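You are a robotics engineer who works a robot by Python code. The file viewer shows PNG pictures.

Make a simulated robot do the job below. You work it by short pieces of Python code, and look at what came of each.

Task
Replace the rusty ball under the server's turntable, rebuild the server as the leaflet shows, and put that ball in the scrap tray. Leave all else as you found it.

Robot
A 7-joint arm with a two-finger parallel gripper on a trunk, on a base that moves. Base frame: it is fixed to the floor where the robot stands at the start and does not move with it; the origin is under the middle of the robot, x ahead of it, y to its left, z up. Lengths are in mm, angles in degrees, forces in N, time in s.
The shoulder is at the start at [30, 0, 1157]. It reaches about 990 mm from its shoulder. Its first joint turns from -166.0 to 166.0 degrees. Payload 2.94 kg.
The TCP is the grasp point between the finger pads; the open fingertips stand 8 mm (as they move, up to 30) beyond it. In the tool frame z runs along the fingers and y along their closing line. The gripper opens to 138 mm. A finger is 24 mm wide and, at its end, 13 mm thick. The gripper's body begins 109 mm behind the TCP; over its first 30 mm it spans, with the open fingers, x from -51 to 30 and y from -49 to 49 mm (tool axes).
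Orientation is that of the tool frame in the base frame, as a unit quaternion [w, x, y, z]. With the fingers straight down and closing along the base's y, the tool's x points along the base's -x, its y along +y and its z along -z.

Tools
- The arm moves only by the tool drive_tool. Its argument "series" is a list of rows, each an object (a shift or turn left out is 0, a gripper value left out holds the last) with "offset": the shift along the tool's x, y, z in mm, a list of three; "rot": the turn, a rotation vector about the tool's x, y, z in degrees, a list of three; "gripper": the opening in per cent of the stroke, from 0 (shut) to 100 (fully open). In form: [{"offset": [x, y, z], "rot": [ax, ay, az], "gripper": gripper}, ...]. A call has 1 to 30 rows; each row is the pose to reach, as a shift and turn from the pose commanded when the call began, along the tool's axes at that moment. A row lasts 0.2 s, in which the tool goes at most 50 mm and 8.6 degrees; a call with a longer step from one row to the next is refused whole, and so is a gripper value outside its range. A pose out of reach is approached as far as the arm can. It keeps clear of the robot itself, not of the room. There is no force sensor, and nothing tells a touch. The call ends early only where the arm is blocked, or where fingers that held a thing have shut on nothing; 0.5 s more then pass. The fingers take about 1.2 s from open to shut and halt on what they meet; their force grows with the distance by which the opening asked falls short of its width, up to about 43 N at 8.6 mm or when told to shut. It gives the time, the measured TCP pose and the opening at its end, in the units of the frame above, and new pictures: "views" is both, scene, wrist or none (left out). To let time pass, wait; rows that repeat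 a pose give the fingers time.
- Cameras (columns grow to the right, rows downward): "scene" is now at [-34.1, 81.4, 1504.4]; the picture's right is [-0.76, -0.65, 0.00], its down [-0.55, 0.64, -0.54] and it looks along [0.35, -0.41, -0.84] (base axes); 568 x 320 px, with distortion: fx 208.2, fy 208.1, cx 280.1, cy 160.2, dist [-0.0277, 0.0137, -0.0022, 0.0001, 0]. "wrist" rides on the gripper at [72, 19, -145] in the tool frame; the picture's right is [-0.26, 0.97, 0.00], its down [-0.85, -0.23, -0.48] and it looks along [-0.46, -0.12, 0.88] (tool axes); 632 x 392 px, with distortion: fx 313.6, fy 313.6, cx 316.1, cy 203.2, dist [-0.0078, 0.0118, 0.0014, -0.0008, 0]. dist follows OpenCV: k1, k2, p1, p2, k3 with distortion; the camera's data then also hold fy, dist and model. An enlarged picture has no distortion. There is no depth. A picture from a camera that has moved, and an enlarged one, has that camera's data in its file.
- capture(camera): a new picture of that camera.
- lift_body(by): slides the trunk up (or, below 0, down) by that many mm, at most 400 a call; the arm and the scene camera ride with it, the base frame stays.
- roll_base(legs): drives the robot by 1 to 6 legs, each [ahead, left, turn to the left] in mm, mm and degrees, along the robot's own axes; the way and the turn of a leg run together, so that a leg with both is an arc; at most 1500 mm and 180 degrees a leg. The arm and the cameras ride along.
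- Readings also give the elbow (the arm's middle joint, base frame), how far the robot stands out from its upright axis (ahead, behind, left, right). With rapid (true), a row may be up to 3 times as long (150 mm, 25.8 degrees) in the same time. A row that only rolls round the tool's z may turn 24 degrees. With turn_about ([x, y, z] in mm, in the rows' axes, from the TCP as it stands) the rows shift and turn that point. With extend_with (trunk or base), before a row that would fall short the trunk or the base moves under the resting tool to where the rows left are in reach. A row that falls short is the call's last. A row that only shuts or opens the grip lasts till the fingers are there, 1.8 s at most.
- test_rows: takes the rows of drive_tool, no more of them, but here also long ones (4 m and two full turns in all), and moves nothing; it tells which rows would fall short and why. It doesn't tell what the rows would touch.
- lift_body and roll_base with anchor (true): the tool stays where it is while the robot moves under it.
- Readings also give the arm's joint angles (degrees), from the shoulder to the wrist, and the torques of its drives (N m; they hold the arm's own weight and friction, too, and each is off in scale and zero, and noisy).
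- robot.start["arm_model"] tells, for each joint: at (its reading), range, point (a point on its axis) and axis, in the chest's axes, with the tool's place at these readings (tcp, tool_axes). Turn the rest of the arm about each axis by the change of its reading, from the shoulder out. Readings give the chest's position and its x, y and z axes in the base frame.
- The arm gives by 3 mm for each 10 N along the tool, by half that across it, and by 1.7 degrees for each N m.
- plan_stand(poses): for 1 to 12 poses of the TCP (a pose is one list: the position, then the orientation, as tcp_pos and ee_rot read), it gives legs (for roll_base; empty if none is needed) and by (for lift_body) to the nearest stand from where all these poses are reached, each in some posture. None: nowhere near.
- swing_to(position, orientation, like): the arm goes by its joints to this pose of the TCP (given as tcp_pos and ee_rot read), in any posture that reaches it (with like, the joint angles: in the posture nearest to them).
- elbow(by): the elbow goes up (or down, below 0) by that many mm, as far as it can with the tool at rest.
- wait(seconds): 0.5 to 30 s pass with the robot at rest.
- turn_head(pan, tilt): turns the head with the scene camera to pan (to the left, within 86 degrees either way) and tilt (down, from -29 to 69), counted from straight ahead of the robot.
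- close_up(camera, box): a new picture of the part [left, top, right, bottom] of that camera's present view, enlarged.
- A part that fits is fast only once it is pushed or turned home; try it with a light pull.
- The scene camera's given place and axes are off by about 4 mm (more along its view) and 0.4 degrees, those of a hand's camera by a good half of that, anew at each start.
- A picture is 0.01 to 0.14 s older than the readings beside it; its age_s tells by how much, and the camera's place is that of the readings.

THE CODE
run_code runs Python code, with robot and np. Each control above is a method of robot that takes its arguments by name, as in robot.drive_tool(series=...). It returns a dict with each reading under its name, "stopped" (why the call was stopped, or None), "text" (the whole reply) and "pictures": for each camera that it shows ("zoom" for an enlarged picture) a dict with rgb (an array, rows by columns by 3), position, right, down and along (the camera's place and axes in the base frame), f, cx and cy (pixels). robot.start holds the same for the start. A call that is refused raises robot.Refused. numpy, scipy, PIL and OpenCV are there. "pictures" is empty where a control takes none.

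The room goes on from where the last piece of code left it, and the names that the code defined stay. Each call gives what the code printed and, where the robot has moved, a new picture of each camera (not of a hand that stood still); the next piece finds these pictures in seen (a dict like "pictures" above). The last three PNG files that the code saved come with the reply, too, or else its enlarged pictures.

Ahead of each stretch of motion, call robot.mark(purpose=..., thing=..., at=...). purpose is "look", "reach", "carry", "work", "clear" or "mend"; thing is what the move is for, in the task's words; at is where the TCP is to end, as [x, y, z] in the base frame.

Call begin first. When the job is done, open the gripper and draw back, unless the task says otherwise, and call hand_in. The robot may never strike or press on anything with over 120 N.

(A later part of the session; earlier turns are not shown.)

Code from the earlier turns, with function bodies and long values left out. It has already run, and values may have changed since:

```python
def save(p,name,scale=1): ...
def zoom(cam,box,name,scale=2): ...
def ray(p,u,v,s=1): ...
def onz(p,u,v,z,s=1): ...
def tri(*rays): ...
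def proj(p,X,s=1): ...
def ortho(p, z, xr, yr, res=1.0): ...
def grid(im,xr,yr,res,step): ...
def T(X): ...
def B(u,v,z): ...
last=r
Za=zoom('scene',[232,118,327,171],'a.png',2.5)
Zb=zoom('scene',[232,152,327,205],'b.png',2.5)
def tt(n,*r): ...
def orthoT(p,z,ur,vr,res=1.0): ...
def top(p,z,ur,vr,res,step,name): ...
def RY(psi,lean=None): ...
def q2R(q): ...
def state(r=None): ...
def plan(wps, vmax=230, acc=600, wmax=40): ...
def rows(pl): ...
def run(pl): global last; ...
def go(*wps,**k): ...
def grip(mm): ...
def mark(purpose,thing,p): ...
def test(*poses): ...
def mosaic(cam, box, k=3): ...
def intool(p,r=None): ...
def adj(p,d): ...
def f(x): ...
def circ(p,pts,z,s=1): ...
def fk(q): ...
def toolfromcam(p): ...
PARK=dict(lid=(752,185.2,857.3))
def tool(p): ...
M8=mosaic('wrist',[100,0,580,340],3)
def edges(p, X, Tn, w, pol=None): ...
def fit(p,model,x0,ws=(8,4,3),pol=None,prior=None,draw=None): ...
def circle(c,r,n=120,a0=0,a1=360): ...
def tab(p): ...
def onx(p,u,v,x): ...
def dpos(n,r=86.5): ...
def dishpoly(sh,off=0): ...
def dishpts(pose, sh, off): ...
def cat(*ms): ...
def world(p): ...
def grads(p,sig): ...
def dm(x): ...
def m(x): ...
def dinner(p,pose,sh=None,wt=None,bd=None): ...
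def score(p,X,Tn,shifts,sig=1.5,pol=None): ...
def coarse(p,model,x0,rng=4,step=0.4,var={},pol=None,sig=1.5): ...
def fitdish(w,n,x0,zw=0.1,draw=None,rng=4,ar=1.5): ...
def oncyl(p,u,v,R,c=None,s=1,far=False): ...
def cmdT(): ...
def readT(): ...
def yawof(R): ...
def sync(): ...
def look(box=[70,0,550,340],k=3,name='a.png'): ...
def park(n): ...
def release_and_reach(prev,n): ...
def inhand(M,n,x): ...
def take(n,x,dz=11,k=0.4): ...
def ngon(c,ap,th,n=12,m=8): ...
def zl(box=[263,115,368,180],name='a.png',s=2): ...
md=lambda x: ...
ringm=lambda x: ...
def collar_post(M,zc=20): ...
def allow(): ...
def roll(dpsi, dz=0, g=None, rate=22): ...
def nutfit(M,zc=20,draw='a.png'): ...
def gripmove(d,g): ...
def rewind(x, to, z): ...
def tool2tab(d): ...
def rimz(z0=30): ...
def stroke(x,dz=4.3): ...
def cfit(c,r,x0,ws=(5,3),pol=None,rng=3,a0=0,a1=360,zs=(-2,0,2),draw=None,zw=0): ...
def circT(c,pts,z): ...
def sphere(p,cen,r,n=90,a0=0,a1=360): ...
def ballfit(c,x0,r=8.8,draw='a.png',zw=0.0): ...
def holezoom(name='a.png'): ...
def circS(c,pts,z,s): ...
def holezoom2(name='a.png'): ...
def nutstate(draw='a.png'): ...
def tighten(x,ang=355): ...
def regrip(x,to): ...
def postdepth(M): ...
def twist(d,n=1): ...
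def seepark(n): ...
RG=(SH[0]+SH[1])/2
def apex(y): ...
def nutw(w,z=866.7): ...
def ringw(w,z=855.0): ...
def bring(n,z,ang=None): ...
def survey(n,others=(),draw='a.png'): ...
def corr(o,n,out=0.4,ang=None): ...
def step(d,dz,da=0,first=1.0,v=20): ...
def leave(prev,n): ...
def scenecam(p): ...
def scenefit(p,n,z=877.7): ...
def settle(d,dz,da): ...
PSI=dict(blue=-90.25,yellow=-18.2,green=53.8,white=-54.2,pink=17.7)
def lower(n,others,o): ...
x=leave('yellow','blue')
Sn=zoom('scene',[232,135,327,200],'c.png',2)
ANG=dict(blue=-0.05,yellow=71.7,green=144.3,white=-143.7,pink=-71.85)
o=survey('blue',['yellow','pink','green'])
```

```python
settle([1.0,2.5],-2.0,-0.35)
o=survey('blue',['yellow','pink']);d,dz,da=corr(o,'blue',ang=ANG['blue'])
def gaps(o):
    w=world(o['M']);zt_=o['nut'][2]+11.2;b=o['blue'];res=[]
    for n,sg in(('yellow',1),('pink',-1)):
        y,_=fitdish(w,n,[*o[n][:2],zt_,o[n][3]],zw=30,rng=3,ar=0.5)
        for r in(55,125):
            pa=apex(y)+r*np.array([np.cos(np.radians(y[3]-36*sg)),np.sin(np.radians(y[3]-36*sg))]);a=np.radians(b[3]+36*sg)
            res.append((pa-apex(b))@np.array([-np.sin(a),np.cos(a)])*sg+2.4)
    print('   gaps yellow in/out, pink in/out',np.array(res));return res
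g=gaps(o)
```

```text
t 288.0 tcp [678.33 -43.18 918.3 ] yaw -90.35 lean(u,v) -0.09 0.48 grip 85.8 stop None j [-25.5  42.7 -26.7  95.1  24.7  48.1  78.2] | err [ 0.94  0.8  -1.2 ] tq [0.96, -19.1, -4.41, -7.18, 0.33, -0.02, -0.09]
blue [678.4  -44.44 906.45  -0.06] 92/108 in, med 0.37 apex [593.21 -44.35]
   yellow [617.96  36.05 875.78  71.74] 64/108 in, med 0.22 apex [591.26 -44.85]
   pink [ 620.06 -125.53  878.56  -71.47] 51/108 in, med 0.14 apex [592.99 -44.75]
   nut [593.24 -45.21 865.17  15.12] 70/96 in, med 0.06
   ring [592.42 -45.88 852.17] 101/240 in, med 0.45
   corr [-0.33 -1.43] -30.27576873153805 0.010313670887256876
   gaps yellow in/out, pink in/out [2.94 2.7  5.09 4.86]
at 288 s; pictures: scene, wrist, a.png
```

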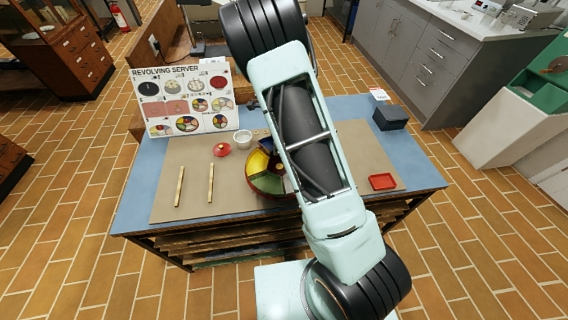

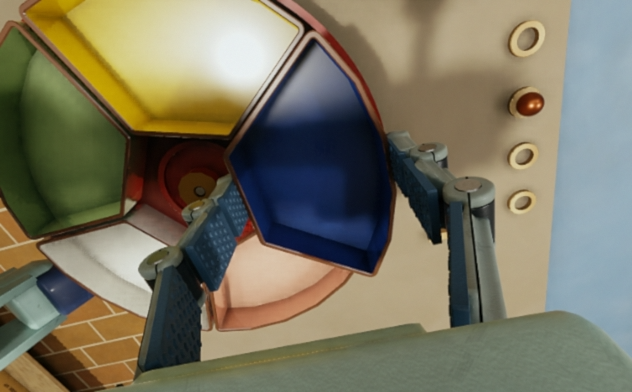

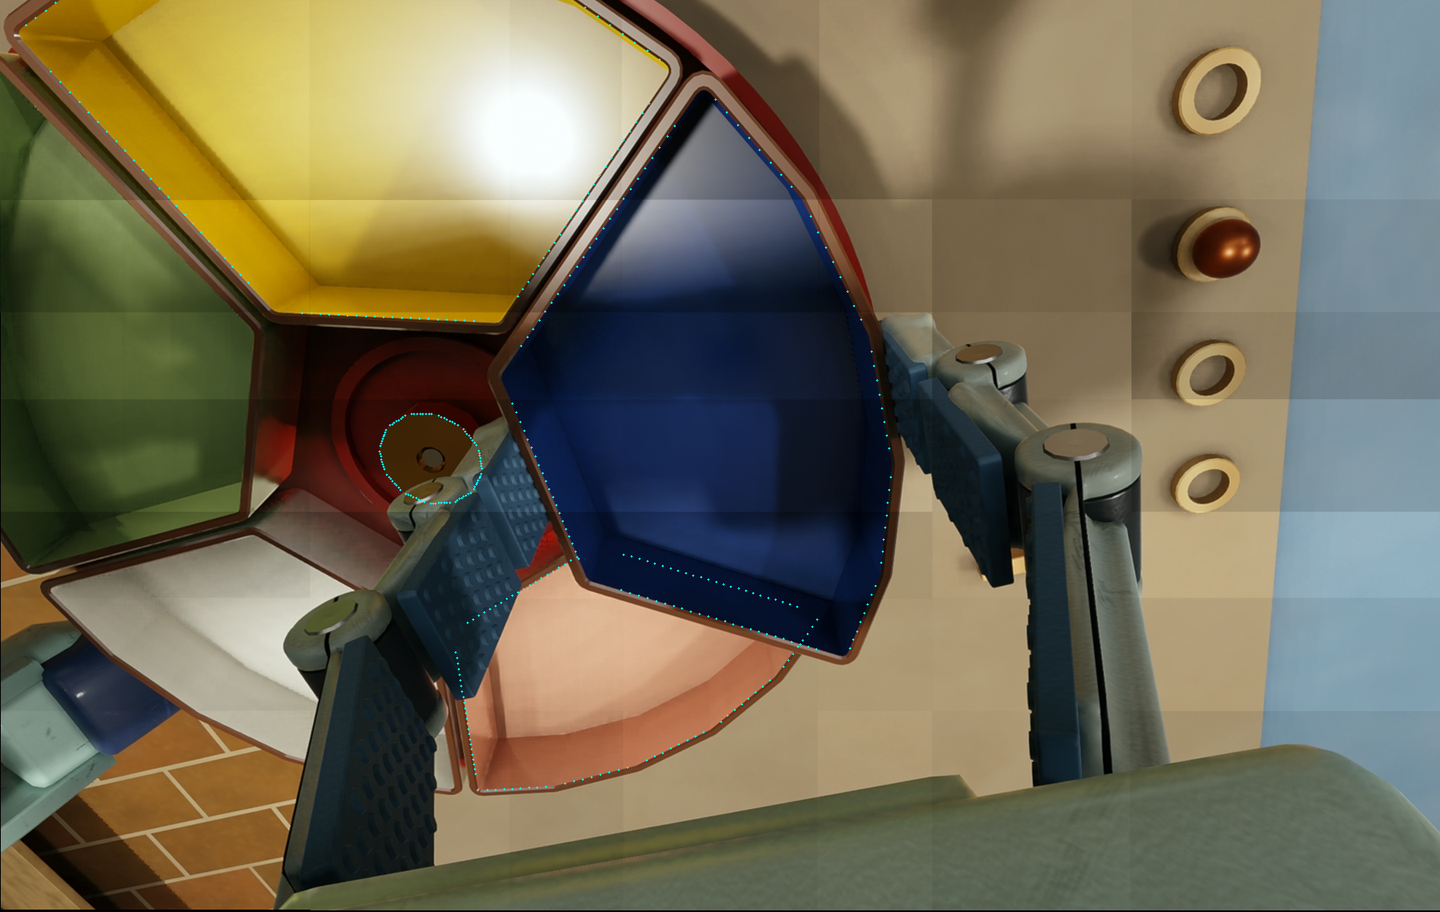

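```python
step([-0.2,-0.7],-17.5,0,first=0.5,v=25)
o=survey('blue',['yellow','pink'],draw='b.png');d,dz,da=corr(o,'blue',ang=ANG['blue']);g=gaps(o)
assert np.linalg.norm(d)<3 and -15.5<dz<-9
step([0.8*d[0],0.5*d[1]],dz+0.3,da*0.8,v=18)
o=survey('blue',['yellow','pink']);d,dz,da=corr(o,'blue',ang=ANG['blue']);g=gaps(o)
```

```text
t 289.1 tcp [676.3  -43.74 901.7 ] yaw -90.35 lean(u,v) -0.09 0.48 grip 85.8 stop None j [-24.8  44.3 -25.8  95.4  25.5  46.3  77.5] | err [-0.9   0.93 -0.3 ] tq [0.28, -19.23, -4.3, -7.63, 0.33, -0.01, -0.05]
blue [676.3  -44.98 889.92  -0.2 ] 91/108 in, med 0.32 apex [591.11 -44.68]
   yellow [615.37  36.21 875.12  71.57] 66/108 in, med 0.07 apex [588.44 -44.61]
   pink [ 616.58 -127.16  877.14  -71.88] 77/108 in, med 0.09 apex [590.08 -46.19]
   nut [591.58 -44.47 866.23  15.  ] 62/96 in, med 0.12
   ring [591.66 -44.91 854.51] 86/240 in, med 0.65
   corr [ 0.56 -0.03] -12.684179306334727 0.15427692987498176
   gaps yellow in/out, pink in/out [3.59 3.54 3.89 3.49]
t 290.2 tcp [677.87 -43.67 888.8 ] yaw -90.35 lean(u,v) 0.13 0.19 grip 85.8 stop None j [-24.5  45.6 -25.3  95.4  26.   44.8  77.2] | err [ 0.23  1.02 -0.82] tq [-0.36, -19.08, -4.23, -7.2, 0.29, 0.22, -0.02]
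blue [677.95 -44.95 877.01  -0.05] 94/108 in, med 0.34 apex [592.75 -44.87]
   yellow [616.96  35.54 875.71  71.62] 61/108 in, med 0.05 apex [590.09 -45.3 ]
   pink [ 618.94 -126.43  878.17  -71.66] 65/108 in, med 0.29 apex [592.13 -45.57]
   nut [592.59 -44.94 866.33  15.07] 66/96 in, med 0.07
   ring [593.14 -45.3  854.65] 103/240 in, med 0.42
   corr [ 0.16 -0.49] 0.32005629686352677 0.003196808403089335
   gaps yellow in/out, pink in/out [3.22 2.76 3.29 3.18]
at 290 s; pictures: scene, wrist, b.png, a.png
```

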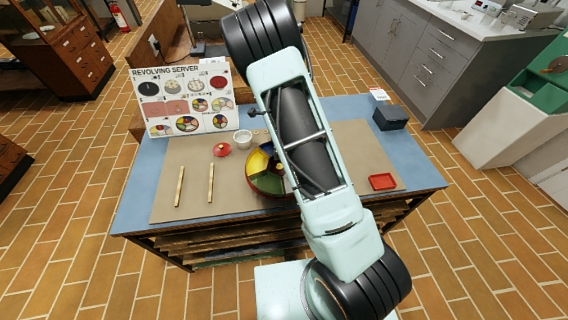

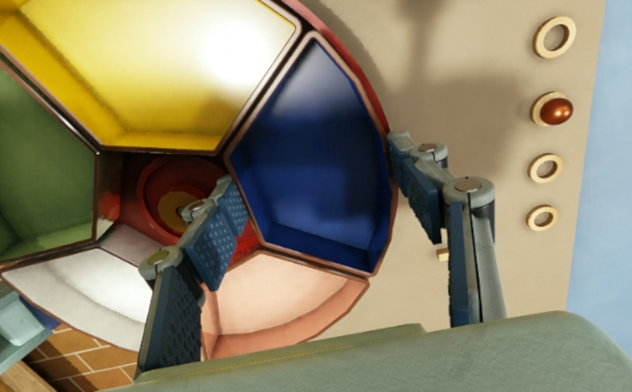

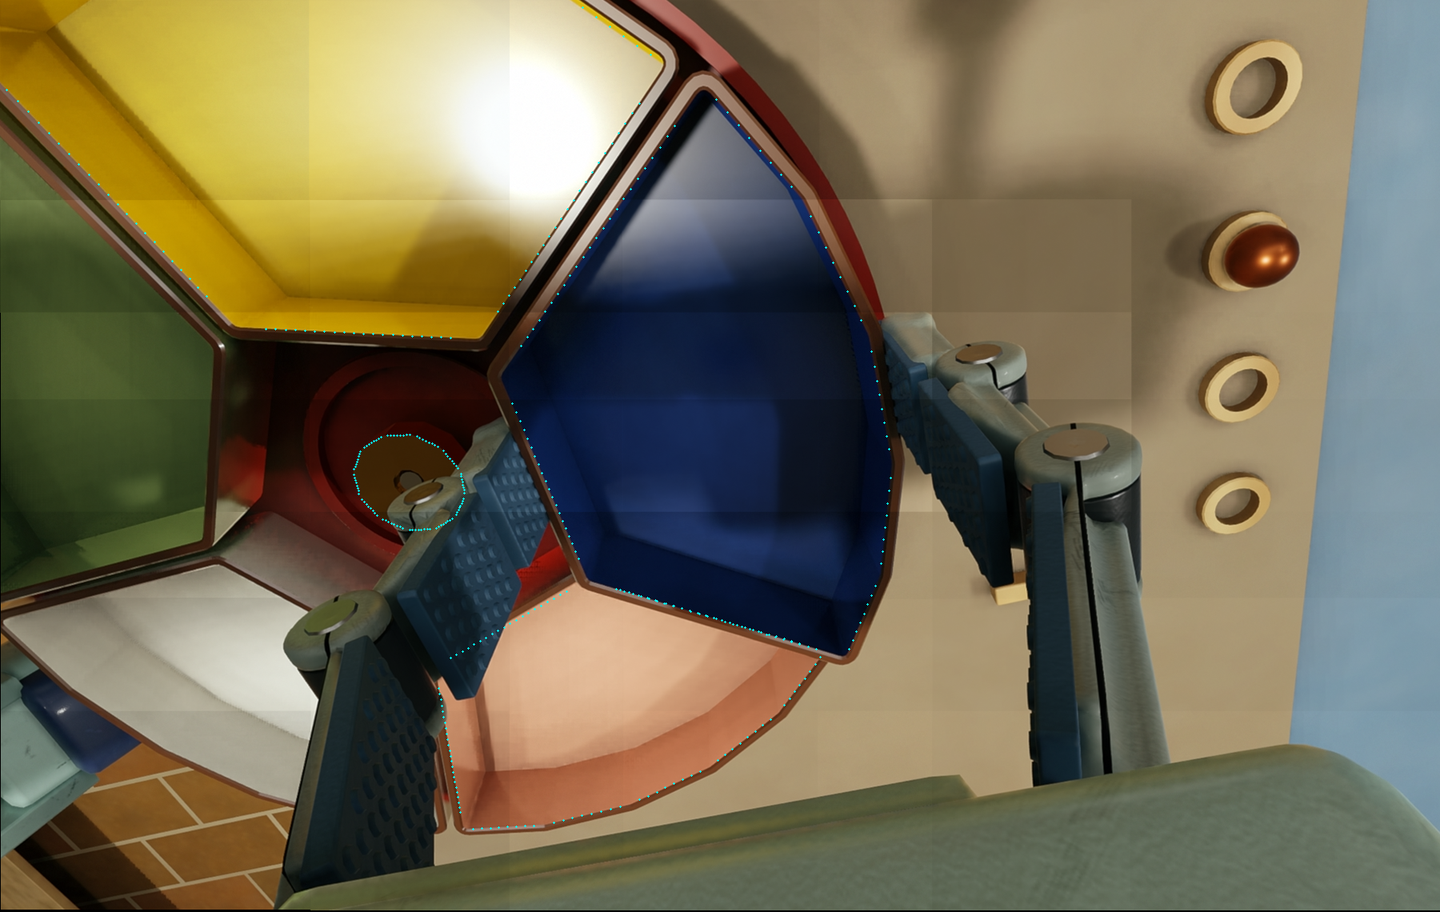

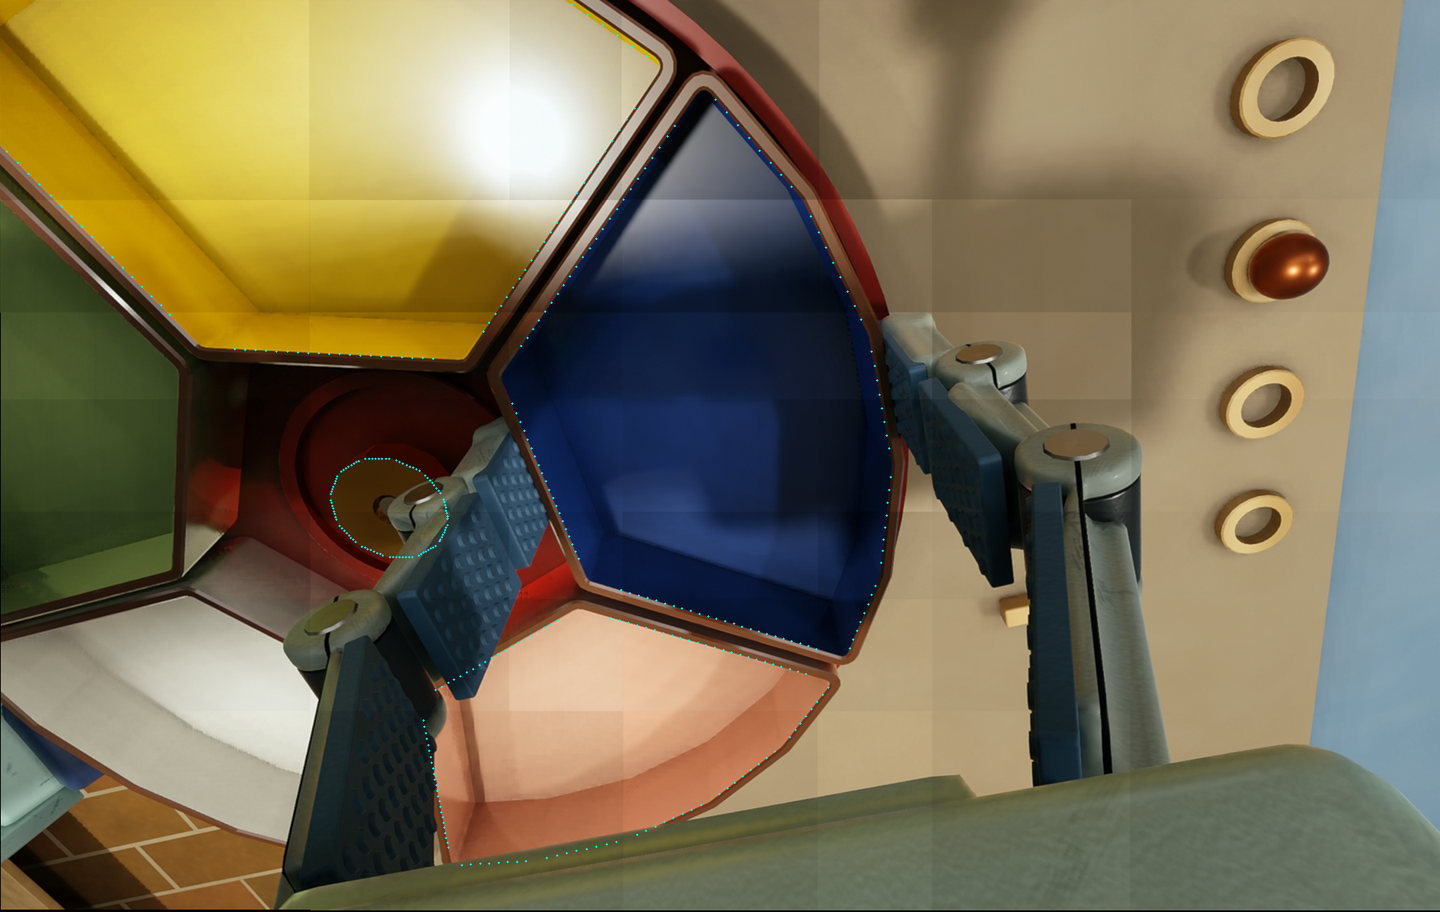

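```python
p=cmdT();mark('clear','blue dish',(p[0],p[1],925));grip(94)
mark('reach','cup',(776,88,869))
go(dict(p=(p[0],p[1],908),r=0,v=90),dict(p=(p[0],p[1],930),r=10),dict(p=(776,88,925),R=RY(0),r=12),dict(p=(776,88,895),v=60))
M60=look(name=None);cu=cfit(world(M60),40,[776,88,862],rng=5,draw='a.png',pol=(0.5,0.6,0.6));print(cu)
```

```text
t 290.8 tcp [677.47 -43.18 887.8 ] yaw -90.35 lean(u,v) 0.13 0.19 grip 94.4 stop None j [-24.5  45.7 -25.3  95.4  26.1  44.7  77.3] | err [-0.17  1.51 -1.82] tq [0.32, -18.86, -4.0, -6.92, 0.33, 0.16, -0.1]
t 294.6 tcp [777.1   88.78 894.2 ] yaw 0.02 lean(u,v) -0.20 -0.15 grip 94.4 stop None j [-19.7  60.6  -5.5  58.3   5.5  61.4  14.1] | err [ 1.1   0.78 -0.8 ] tq [0.12, -24.32, -2.01, -8.35, 0.27, 0.02, -0.03]
(array([777.25,  88.8 , 862.43]), '120/120 in, med 0.19')
at 295 s; pictures: scene, wrist, a.png
```

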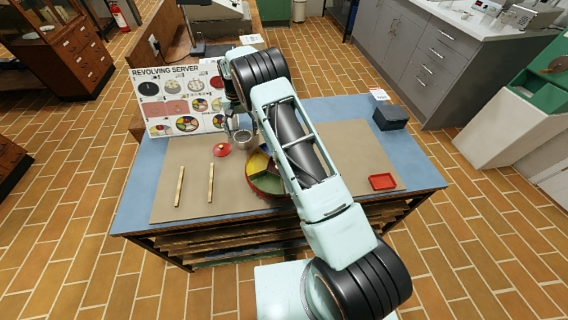

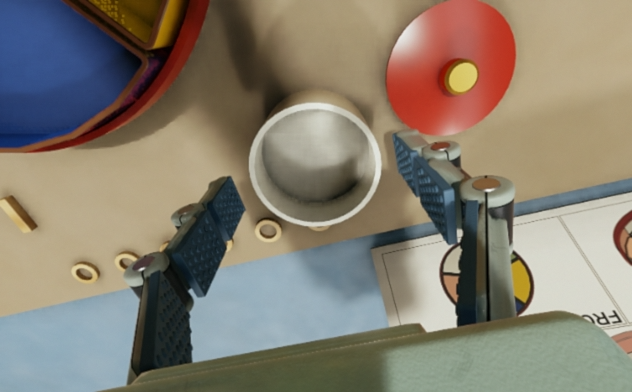

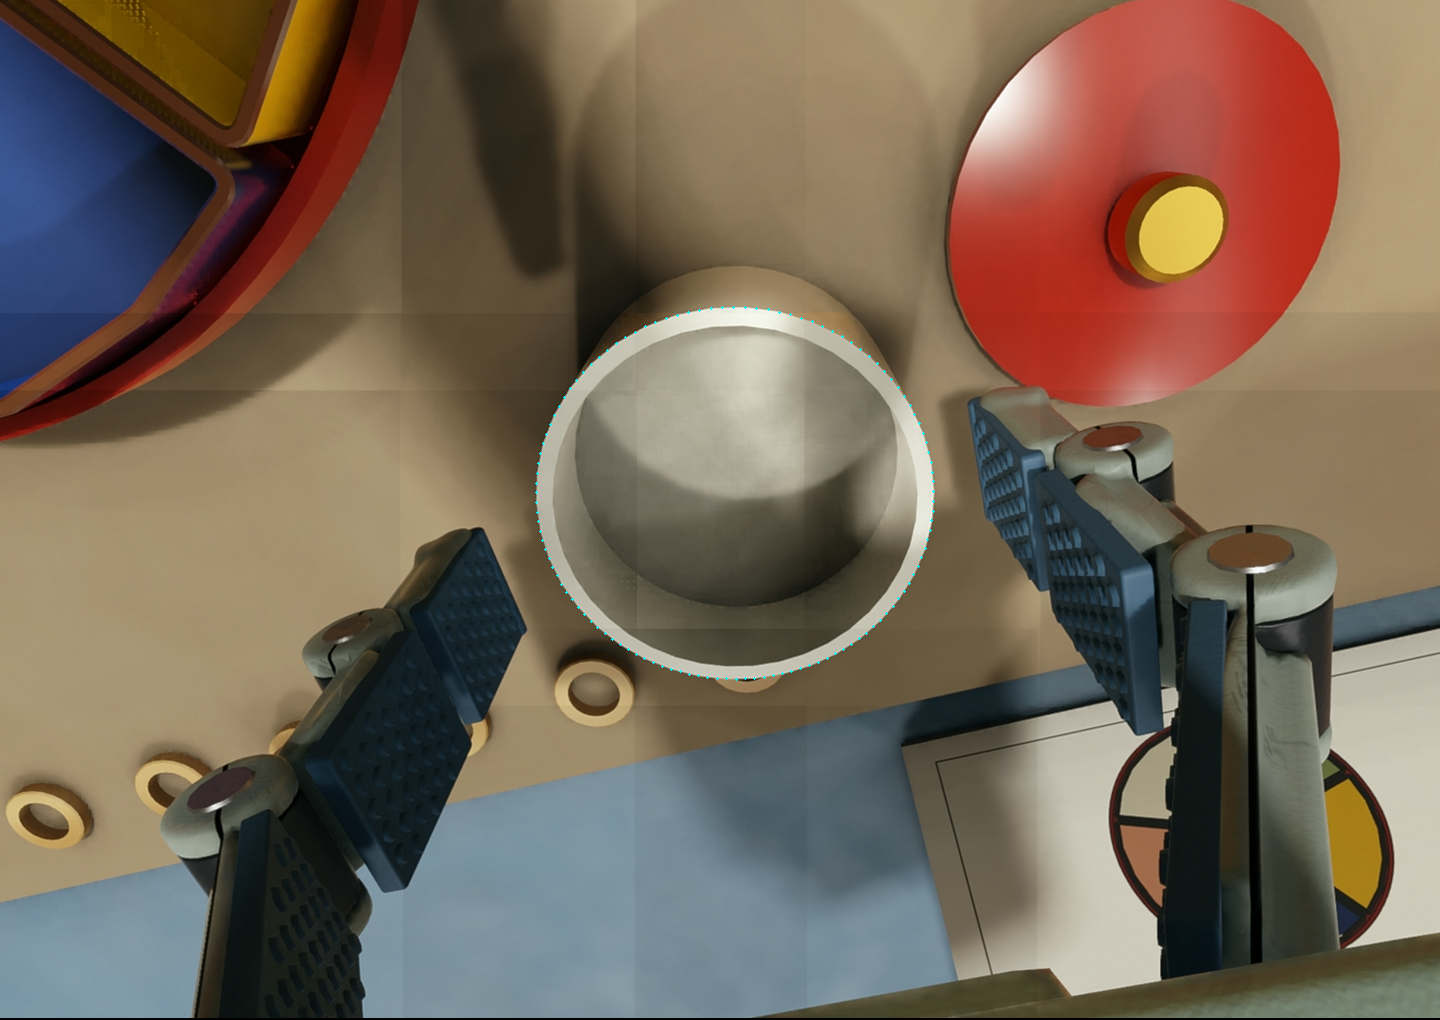

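```python
import inspect
print(cmdT(), readT())
print(PARK)
print(last['text'])
```

```text
[776.  88. 895.] [777.1   88.78 894.2 ]
{'lid': (752, 185.2, 857.3), 'cup': (775, 88, 867.5), 'yellow': (np.float64(745.0000000000001), np.float64(-362.0), np.float64(845.8)), 'blue': (np.float64(650.0), np.float64(-473.0), np.float64(848.4752617578793)), 'white': (np.float64(607.0), np.float64(-365.00000000000006), np.float64(850.6441052566298)), 'pink': (np.float64(668.0), np.float64(-249.99999999999997), np.float64(848.3446262273405)), 'green': (np.float64(527.0), np.float64(-249.99999999999997), np.float64(848.8310742949154)), 'nut': (np.float64(780.0000000000001), np.float64(-80.0), np.float64(842.0)), 'tt': (590, 285.5, 861.5), 'rusty': (np.float64(840.7999999999998), np.float64(-61.59999999999998), np.float64(847.8))}
t: 294.6
tcp_pos: [757.3, -195.6, 894.2]
ee_rot: [-0.002, 0.182, 0.983, -0.001]
grip_width: 94.4
joint angles: [-19.7, 60.6, -5.5, 58.3, 5.5, 61.4, 14.1]
joint torques: [0.12, -24.32, -2.01, -8.35, 0.27, 0.02, -0.03]
elbow: [435.7, -162.5, 1305.1]
joints allow a turn about the tool's z of: [180.0, -210.0]
trunk travel left (down, up): [-378.0, 76.0]
robot x, y, heading: [79.5, -143.0, -21.3]
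stands out: [705.0, 283.0, 283.0, 283.0]
chest position: [78.3, -137.8, 1157.5]
chest axes: [[0.9315, -0.3636, 0.0], [0.3636, 0.9315, 0.0], [0.0, 0.0, 1.0]]
head pan, tilt: [-8.0, 51.9]
at 295 s; pictures: none, as the robot has not moved
```

```python
go(dict(p=(776.3,88.2,869.5),v=50))
print(readT(), last['joint torques'] if 'joint torques' in last else [k for k in last])
M=look([100,0,580,340],3,'a.png')
w=world(M)
print(cfit(w,40,[777,88.6,862.5],pol=(0.5,0.6,0.6)))
```

```text
t 295.7 tcp [777.05  89.19 869.4 ] yaw -0.20 lean(u,v) -0.11 -0.02 grip 94.4 stop None j [-19.7  62.9  -5.4  58.2   5.6  59.2  14.1] | err [ 0.75  0.99 -0.1 ] tq [0.0, -24.14, -2.15, -8.12, 0.21, -0.01, -0.11]
[777.05  89.19 869.4 ] [0.0, -24.14, -2.15, -8.12, 0.21, -0.01, -0.11]
(array([777.33,  88.12, 863.68]), '120/120 in, med 0.25')
at 296 s; pictures: scene, wrist, a.png
```

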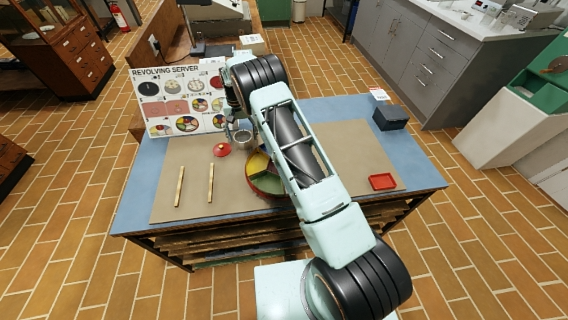

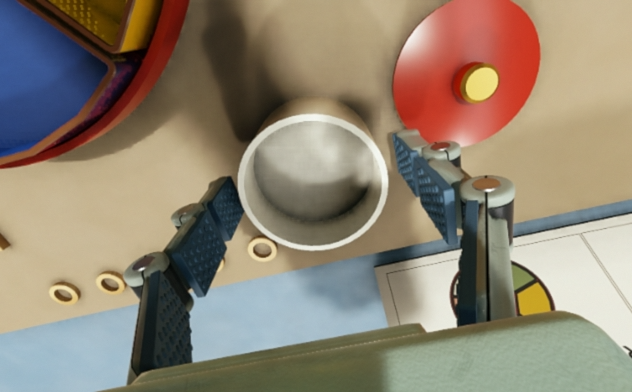

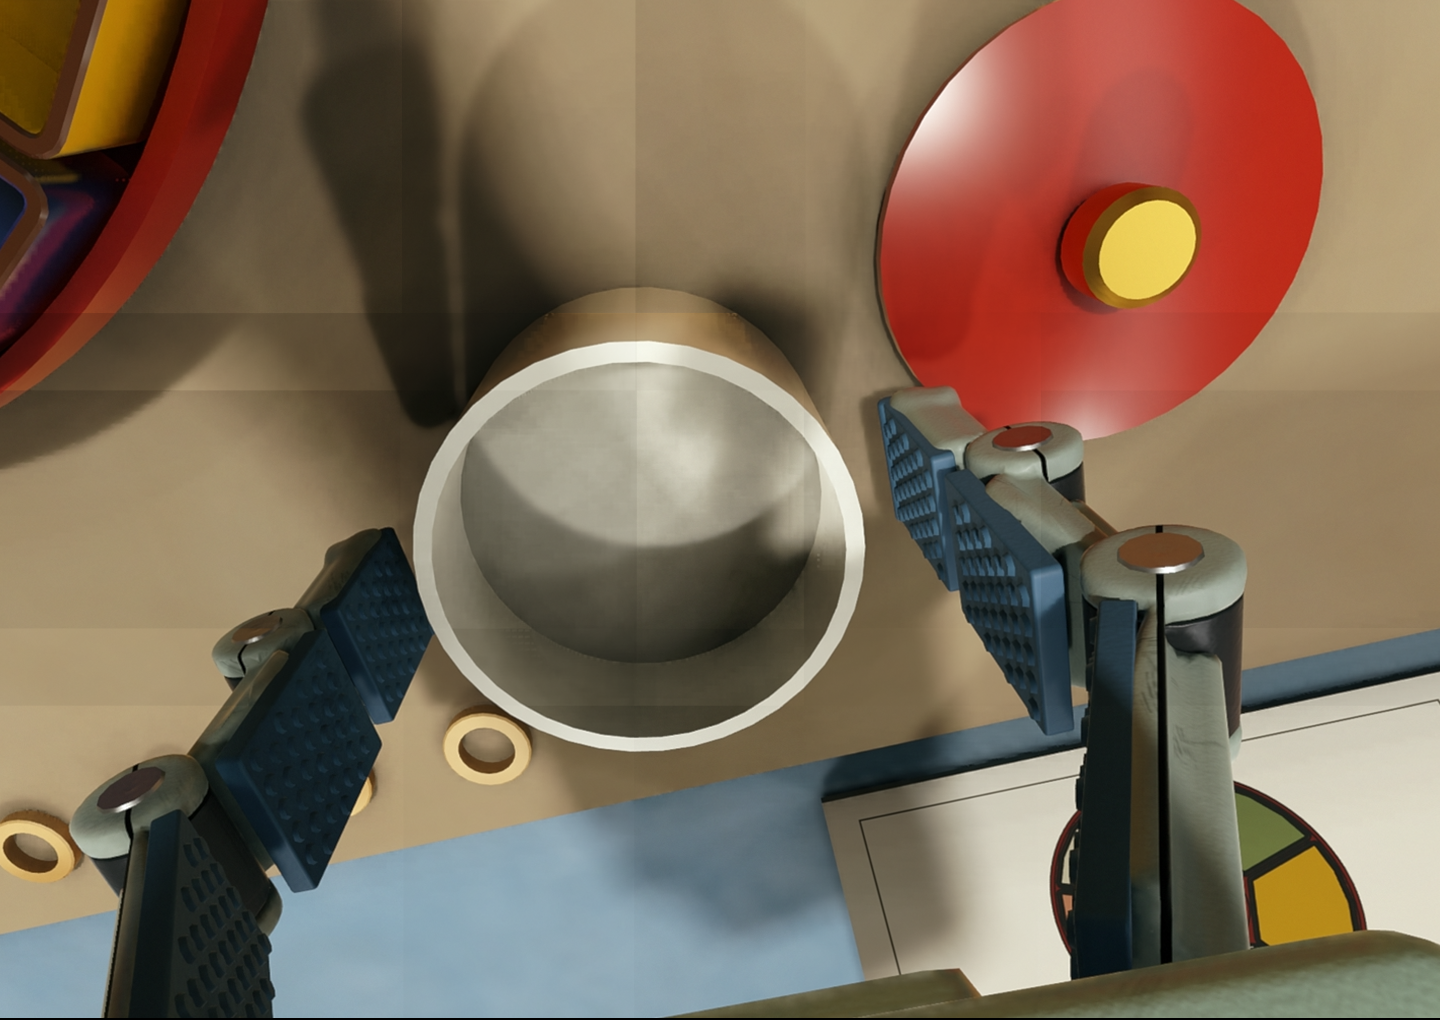

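```python
grip(72)
M=look([100,0,580,340],3,'a.png'); Mcup=M
print(cfit(tool(M),40,[0,0,6],pol=(0.5,0.6,0.6)))
print(cfit(tool(M8),40,[0,0,6],pol=(0.5,0.6,0.6)))
print(cfit(world(M),40,[777,88.6,863],pol=(0.5,0.6,0.6)))
print(cfit(world(M8),40,[590,-46,902],pol=(0.5,0.6,0.6)))
```

```text
t 296.7 tcp [777.06  88.88 869.6 ] yaw -0.20 lean(u,v) -0.11 -0.02 grip 80.0 stop None j [-19.7  62.8  -5.3  58.3   5.6  59.2  14.1] | err [0.76 0.68 0.1 ] tq [-0.32, -23.35, -2.42, -8.55, 0.16, 0.04, -0.01]
(array([ 1.13, -1.76,  8.53]), '22/120 in, med 0.63')
(array([ 2.5 , -1.78,  7.86]), '26/120 in, med 0.76')
(array([777.46,  88.87, 863.22]), '120/120 in, med 0.23')
(array([591.33, -46.05, 901.76]), '120/120 in, med 0.26')
at 297 s; pictures: scene, wrist, a.png
```

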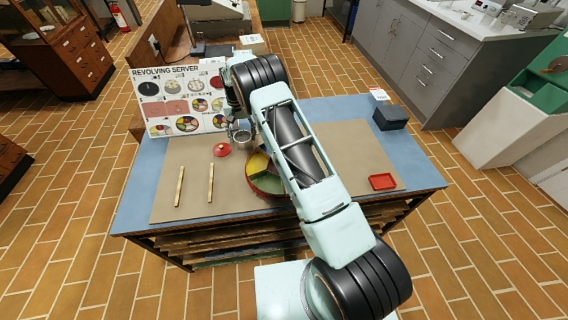

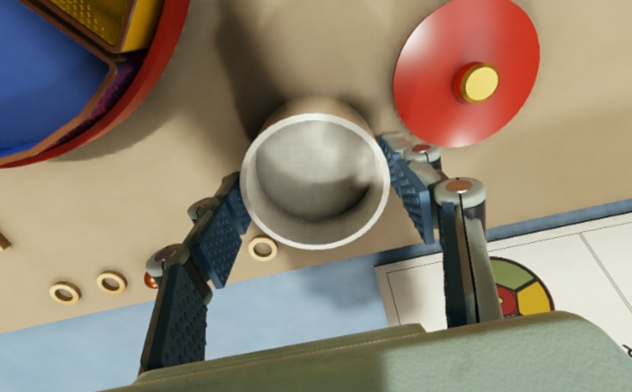

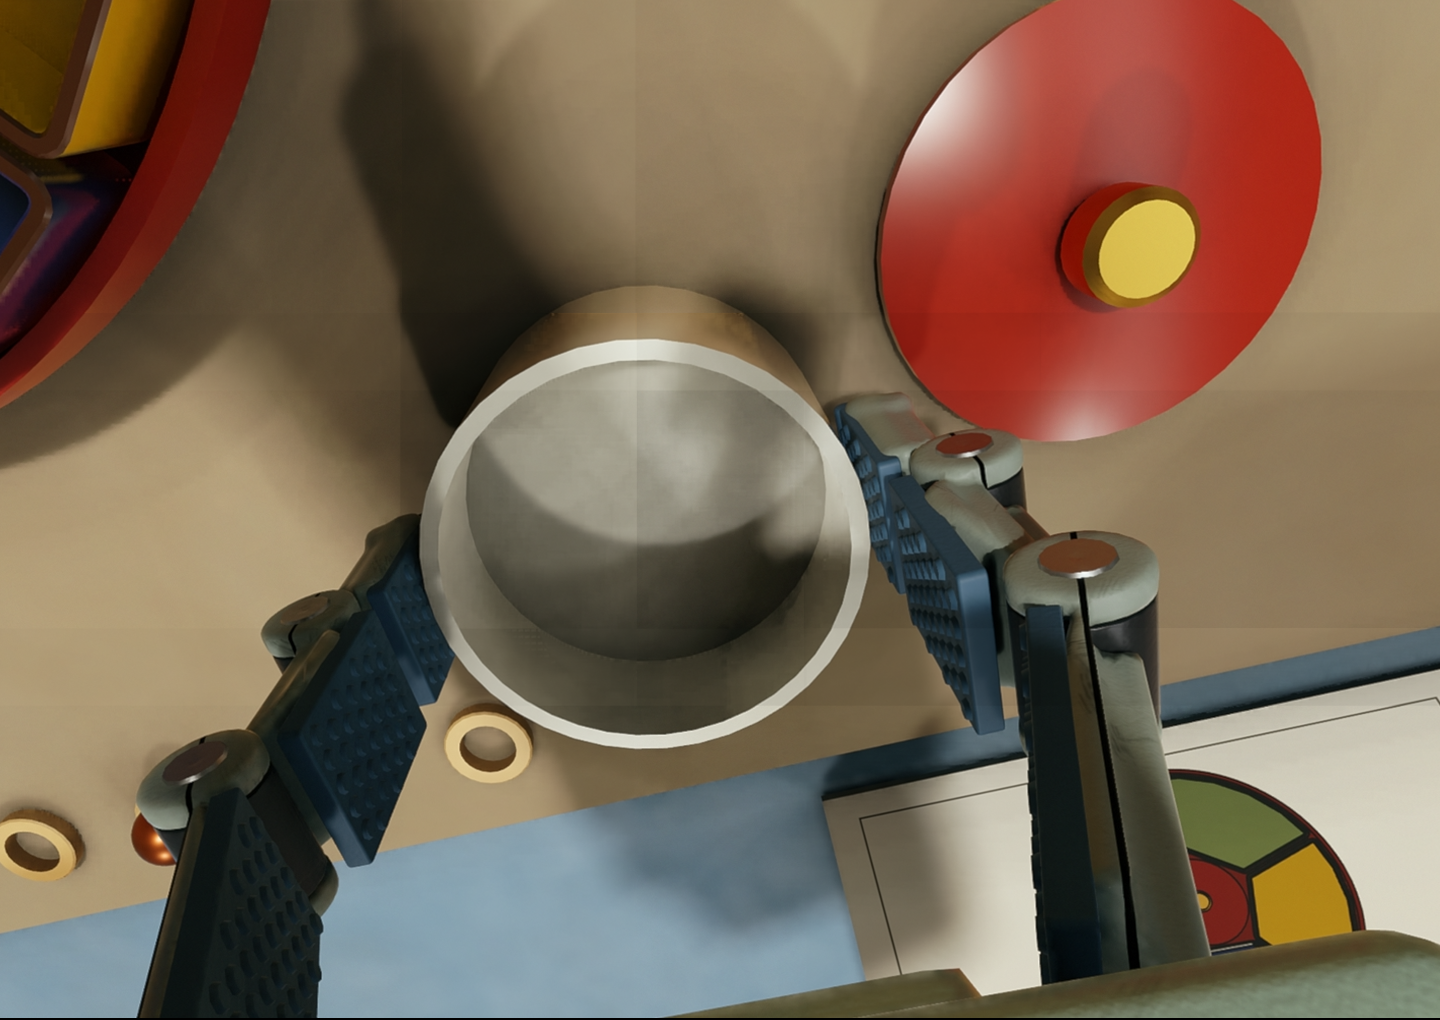

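```python
mark('carry','cup',(590.3,-46.4,908))
go(dict(p=(776.3,88.2,962),r=35),dict(p=(590.3,-46.4,962),r=12),dict(p=(590.3,-46.4,941),v=60))
M=look([100,0,580,340],3,'a.png')
w=world(M)
print(cfit(w,40,[590.7,-46.4,934.6],pol=(0.5,0.6,0.6)))
print(ANG,RG)
```

```text
t 299.3 tcp [589.23 -44.92 941.4 ] yaw -0.20 lean(u,v) -0.11 -0.02 grip 80.0 stop None j [-14.1  27.   -7.9 113.9   5.7  39.6   2.4] | err [-1.07  1.48  0.4 ] tq [0.36, -16.41, -1.95, -7.15, 0.26, 0.2, -0.06]
(array([589.61, -44.91, 935.02]), '111/120 in, med 0.28')
{'blue': -0.05, 'yellow': 71.7, 'green': 144.3, 'white': -143.7, 'pink': -71.85} 85.19203342176195
at 299 s; pictures: scene, wrist, a.png
```

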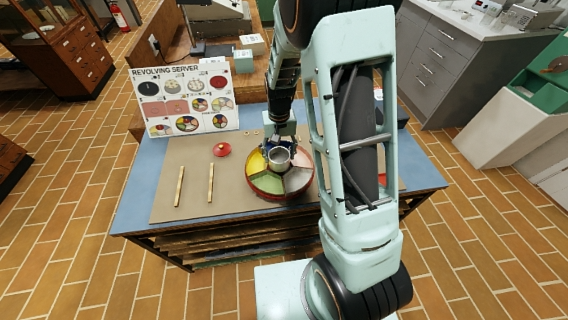

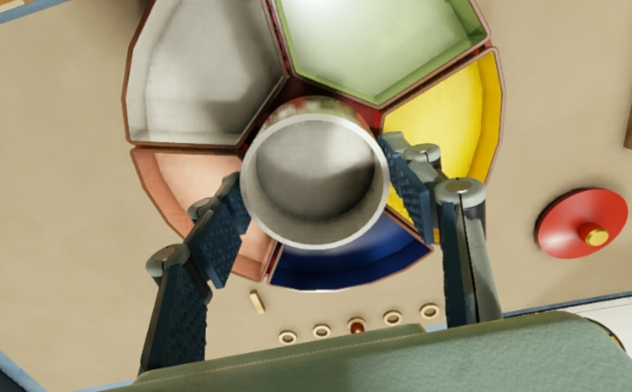

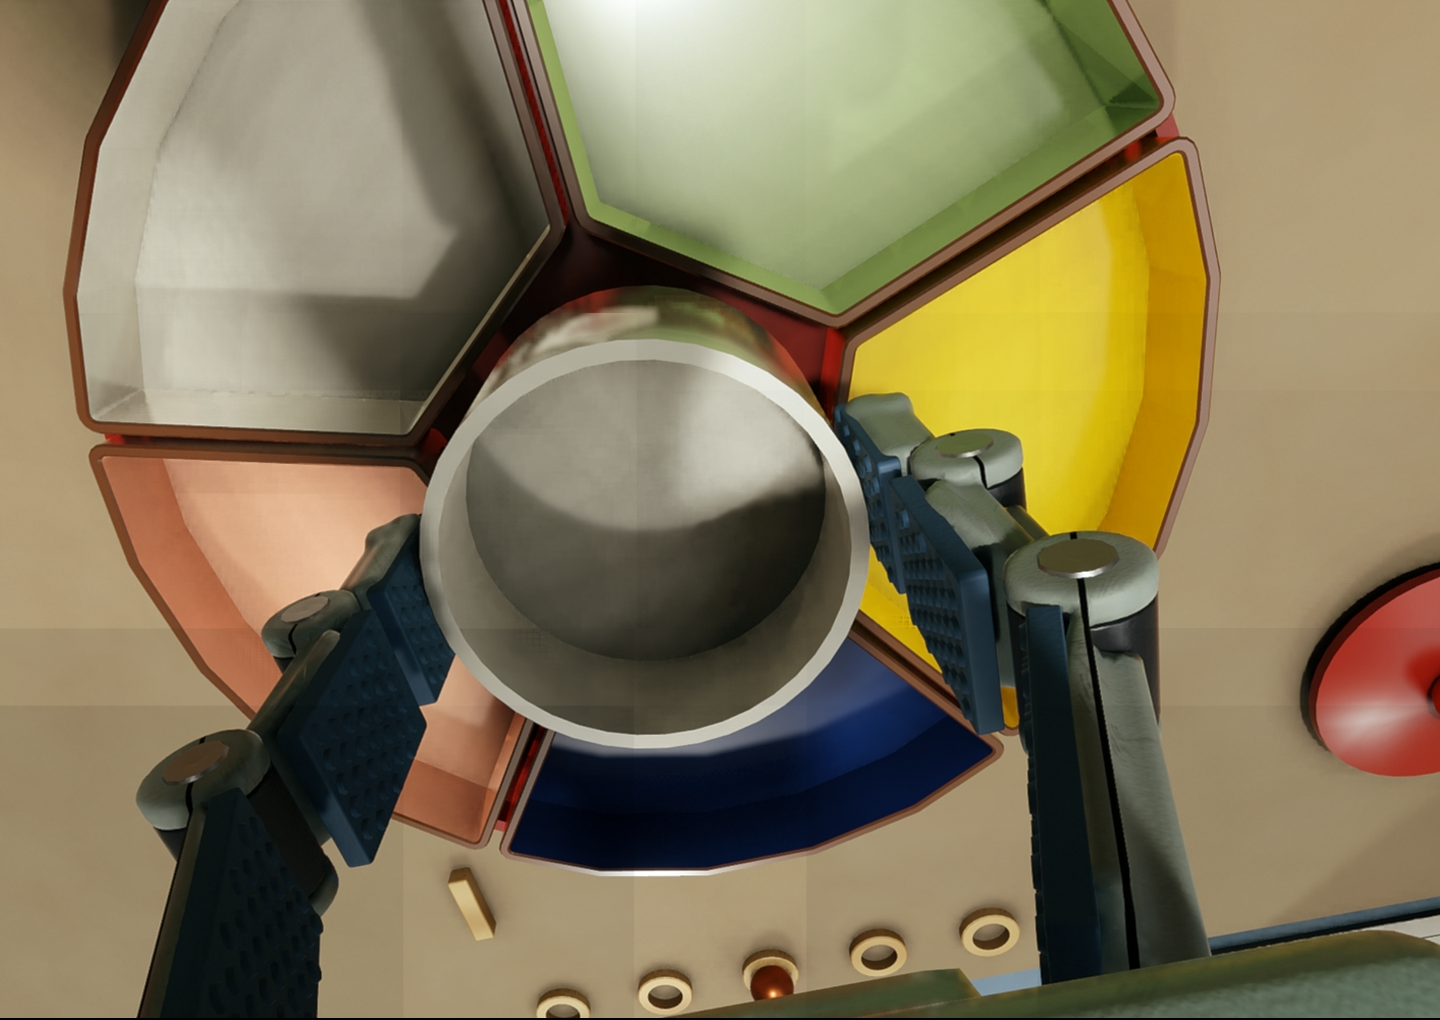

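```python
def wellc(w,names=('white','green','yellow','pink','blue')):
    out=[]
    for n in names:
        y,info=fitdish(w,n,[*dpos(n,RG),877.7,ANG[n]])[:2]
        print(n,y,info,apex(y)); out.append(apex(y))
    print('mean',np.mean(out,0)); return np.array(out)
wellc(w)
print('ref M8'); wellc(world(M8))
```

```text
white [ 520.8   -97.17  877.24 -143.85] 82/108 in, med 0.05 [589.59 -46.92]
green [520.37   3.88 877.59 144.33] 64/108 in, med 0.13 [589.57 -45.8 ]
yellow [616.17  35.31 878.54  71.7 ] 62/108 in, med 0.25 [589.42 -45.57]
pink [ 616.67 -127.78  877.81  -72.03] 66/108 in, med 0.15 [590.38 -46.74]
blue [673.56 -45.84 880.89  -1.1 ] 67/108 in, med 0.26 [588.39 -44.2 ]
mean [589.47 -45.85]
ref M8
white [ 522.29  -96.32  878.08 -143.89] 53/108 in, med 0.11 [591.11 -46.11]
green [521.54   3.61 879.95 143.85] 60/108 in, med 0.36 [590.33 -46.65]
yellow [616.89  35.11 879.53  72.33] 71/108 in, med 0.29 [591.03 -46.07]
pink [ 617.36 -126.81  878.64  -72.12] 69/108 in, med 0.30 [591.21 -45.73]
blue [676.81 -45.54 878.24  -0.19] 79/108 in, med 0.13 [591.62 -45.26]
mean [591.06 -45.96]
at 299 s; pictures: none, as the robot has not moved
```

```python
step((0.3,-1.3),-24,v=35)
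M=look([100,0,580,340],3,'a.png')
w=world(M)
print(cfit(w,40,readT()+[0.4,0,-6.4],pol=(0.5,0.6,0.6)))
wellc(w)
```

```text
t 300.6 tcp [590.73 -47.13 917.1 ] yaw -0.20 lean(u,v) -0.11 -0.02 grip 80.0 stop None j [-13.3  30.   -7.4 114.2   6.3  36.3   1.6] | err [0.13 0.57 0.1 ] tq [0.1, -16.5, -1.88, -6.66, 0.28, 0.03, -0.05]
(array([591.09, -47.12, 910.75]), '117/120 in, med 0.27')
white [ 521.09  -97.37  876.57 -143.85] 79/108 in, med 0.08 [589.87 -47.11]
green [520.58   3.7  877.24 144.33] 60/108 in, med 0.11 [589.79 -45.98]
yellow [616.37  35.15 878.22  71.8 ] 67/108 in, med 0.30 [589.76 -45.78]
pink [ 616.16 -124.94  880.48  -71.42] 69/108 in, med 0.27 [589.02 -44.19]
blue [673.42 -46.17 880.63  -1.01] 68/108 in, med 0.33 [588.24 -44.66]
mean [589.34 -45.54]
at 301 s; pictures: scene, wrist, a.png
```

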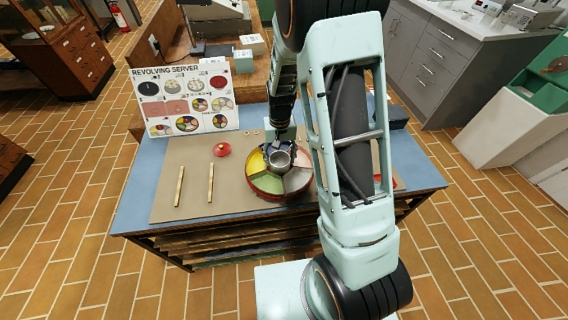

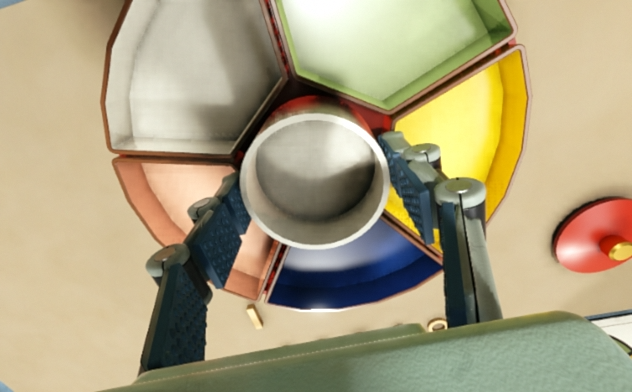

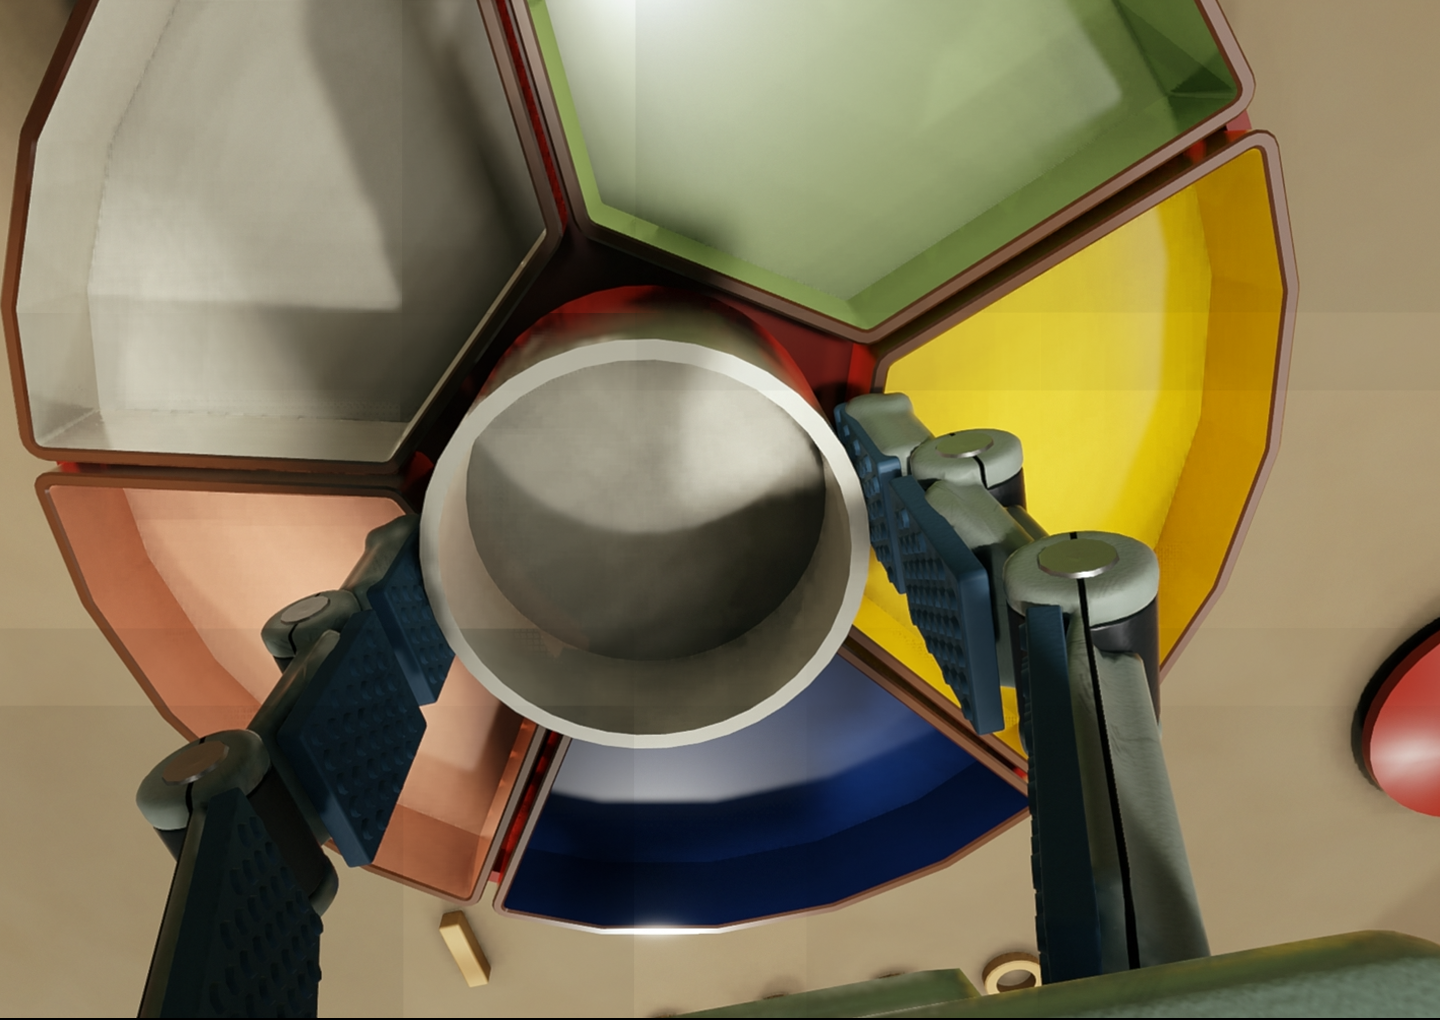

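```python
step((-0.7,0.5),-9.2,v=20)
M=look([100,0,580,340],3,'a.png')
w=world(M)
print(cfit(w,40,readT()+[0.4,0,-6.4],pol=(0.5,0.6,0.6)))
wellc(w,('white','green','yellow'))
```

```text
t 301.5 tcp [589.85 -48.76 908.4 ] yaw 0.02 lean(u,v) -0.11 -0.02 grip 80.0 stop None j [-13.1  31.2  -7.2 114.    6.5  35.3   1.3] | err [-0.05 -1.56  0.6 ] tq [0.64, -16.78, -1.43, -6.28, 0.34, 0.0, -0.09]
(array([590.2 , -48.73, 902.05]), '120/120 in, med 0.28')
white [ 518.73  -99.07  876.48 -143.87] 61/108 in, med 0.09 [587.54 -48.84]
green [518.24   2.02 877.35 144.3 ] 58/108 in, med 0.12 [587.42 -47.69]
yellow [614.08  33.45 878.32  71.83] 65/108 in, med 0.33 [587.51 -47.49]
mean [587.49 -48.01]
at 302 s; pictures: scene, wrist, a.png
```

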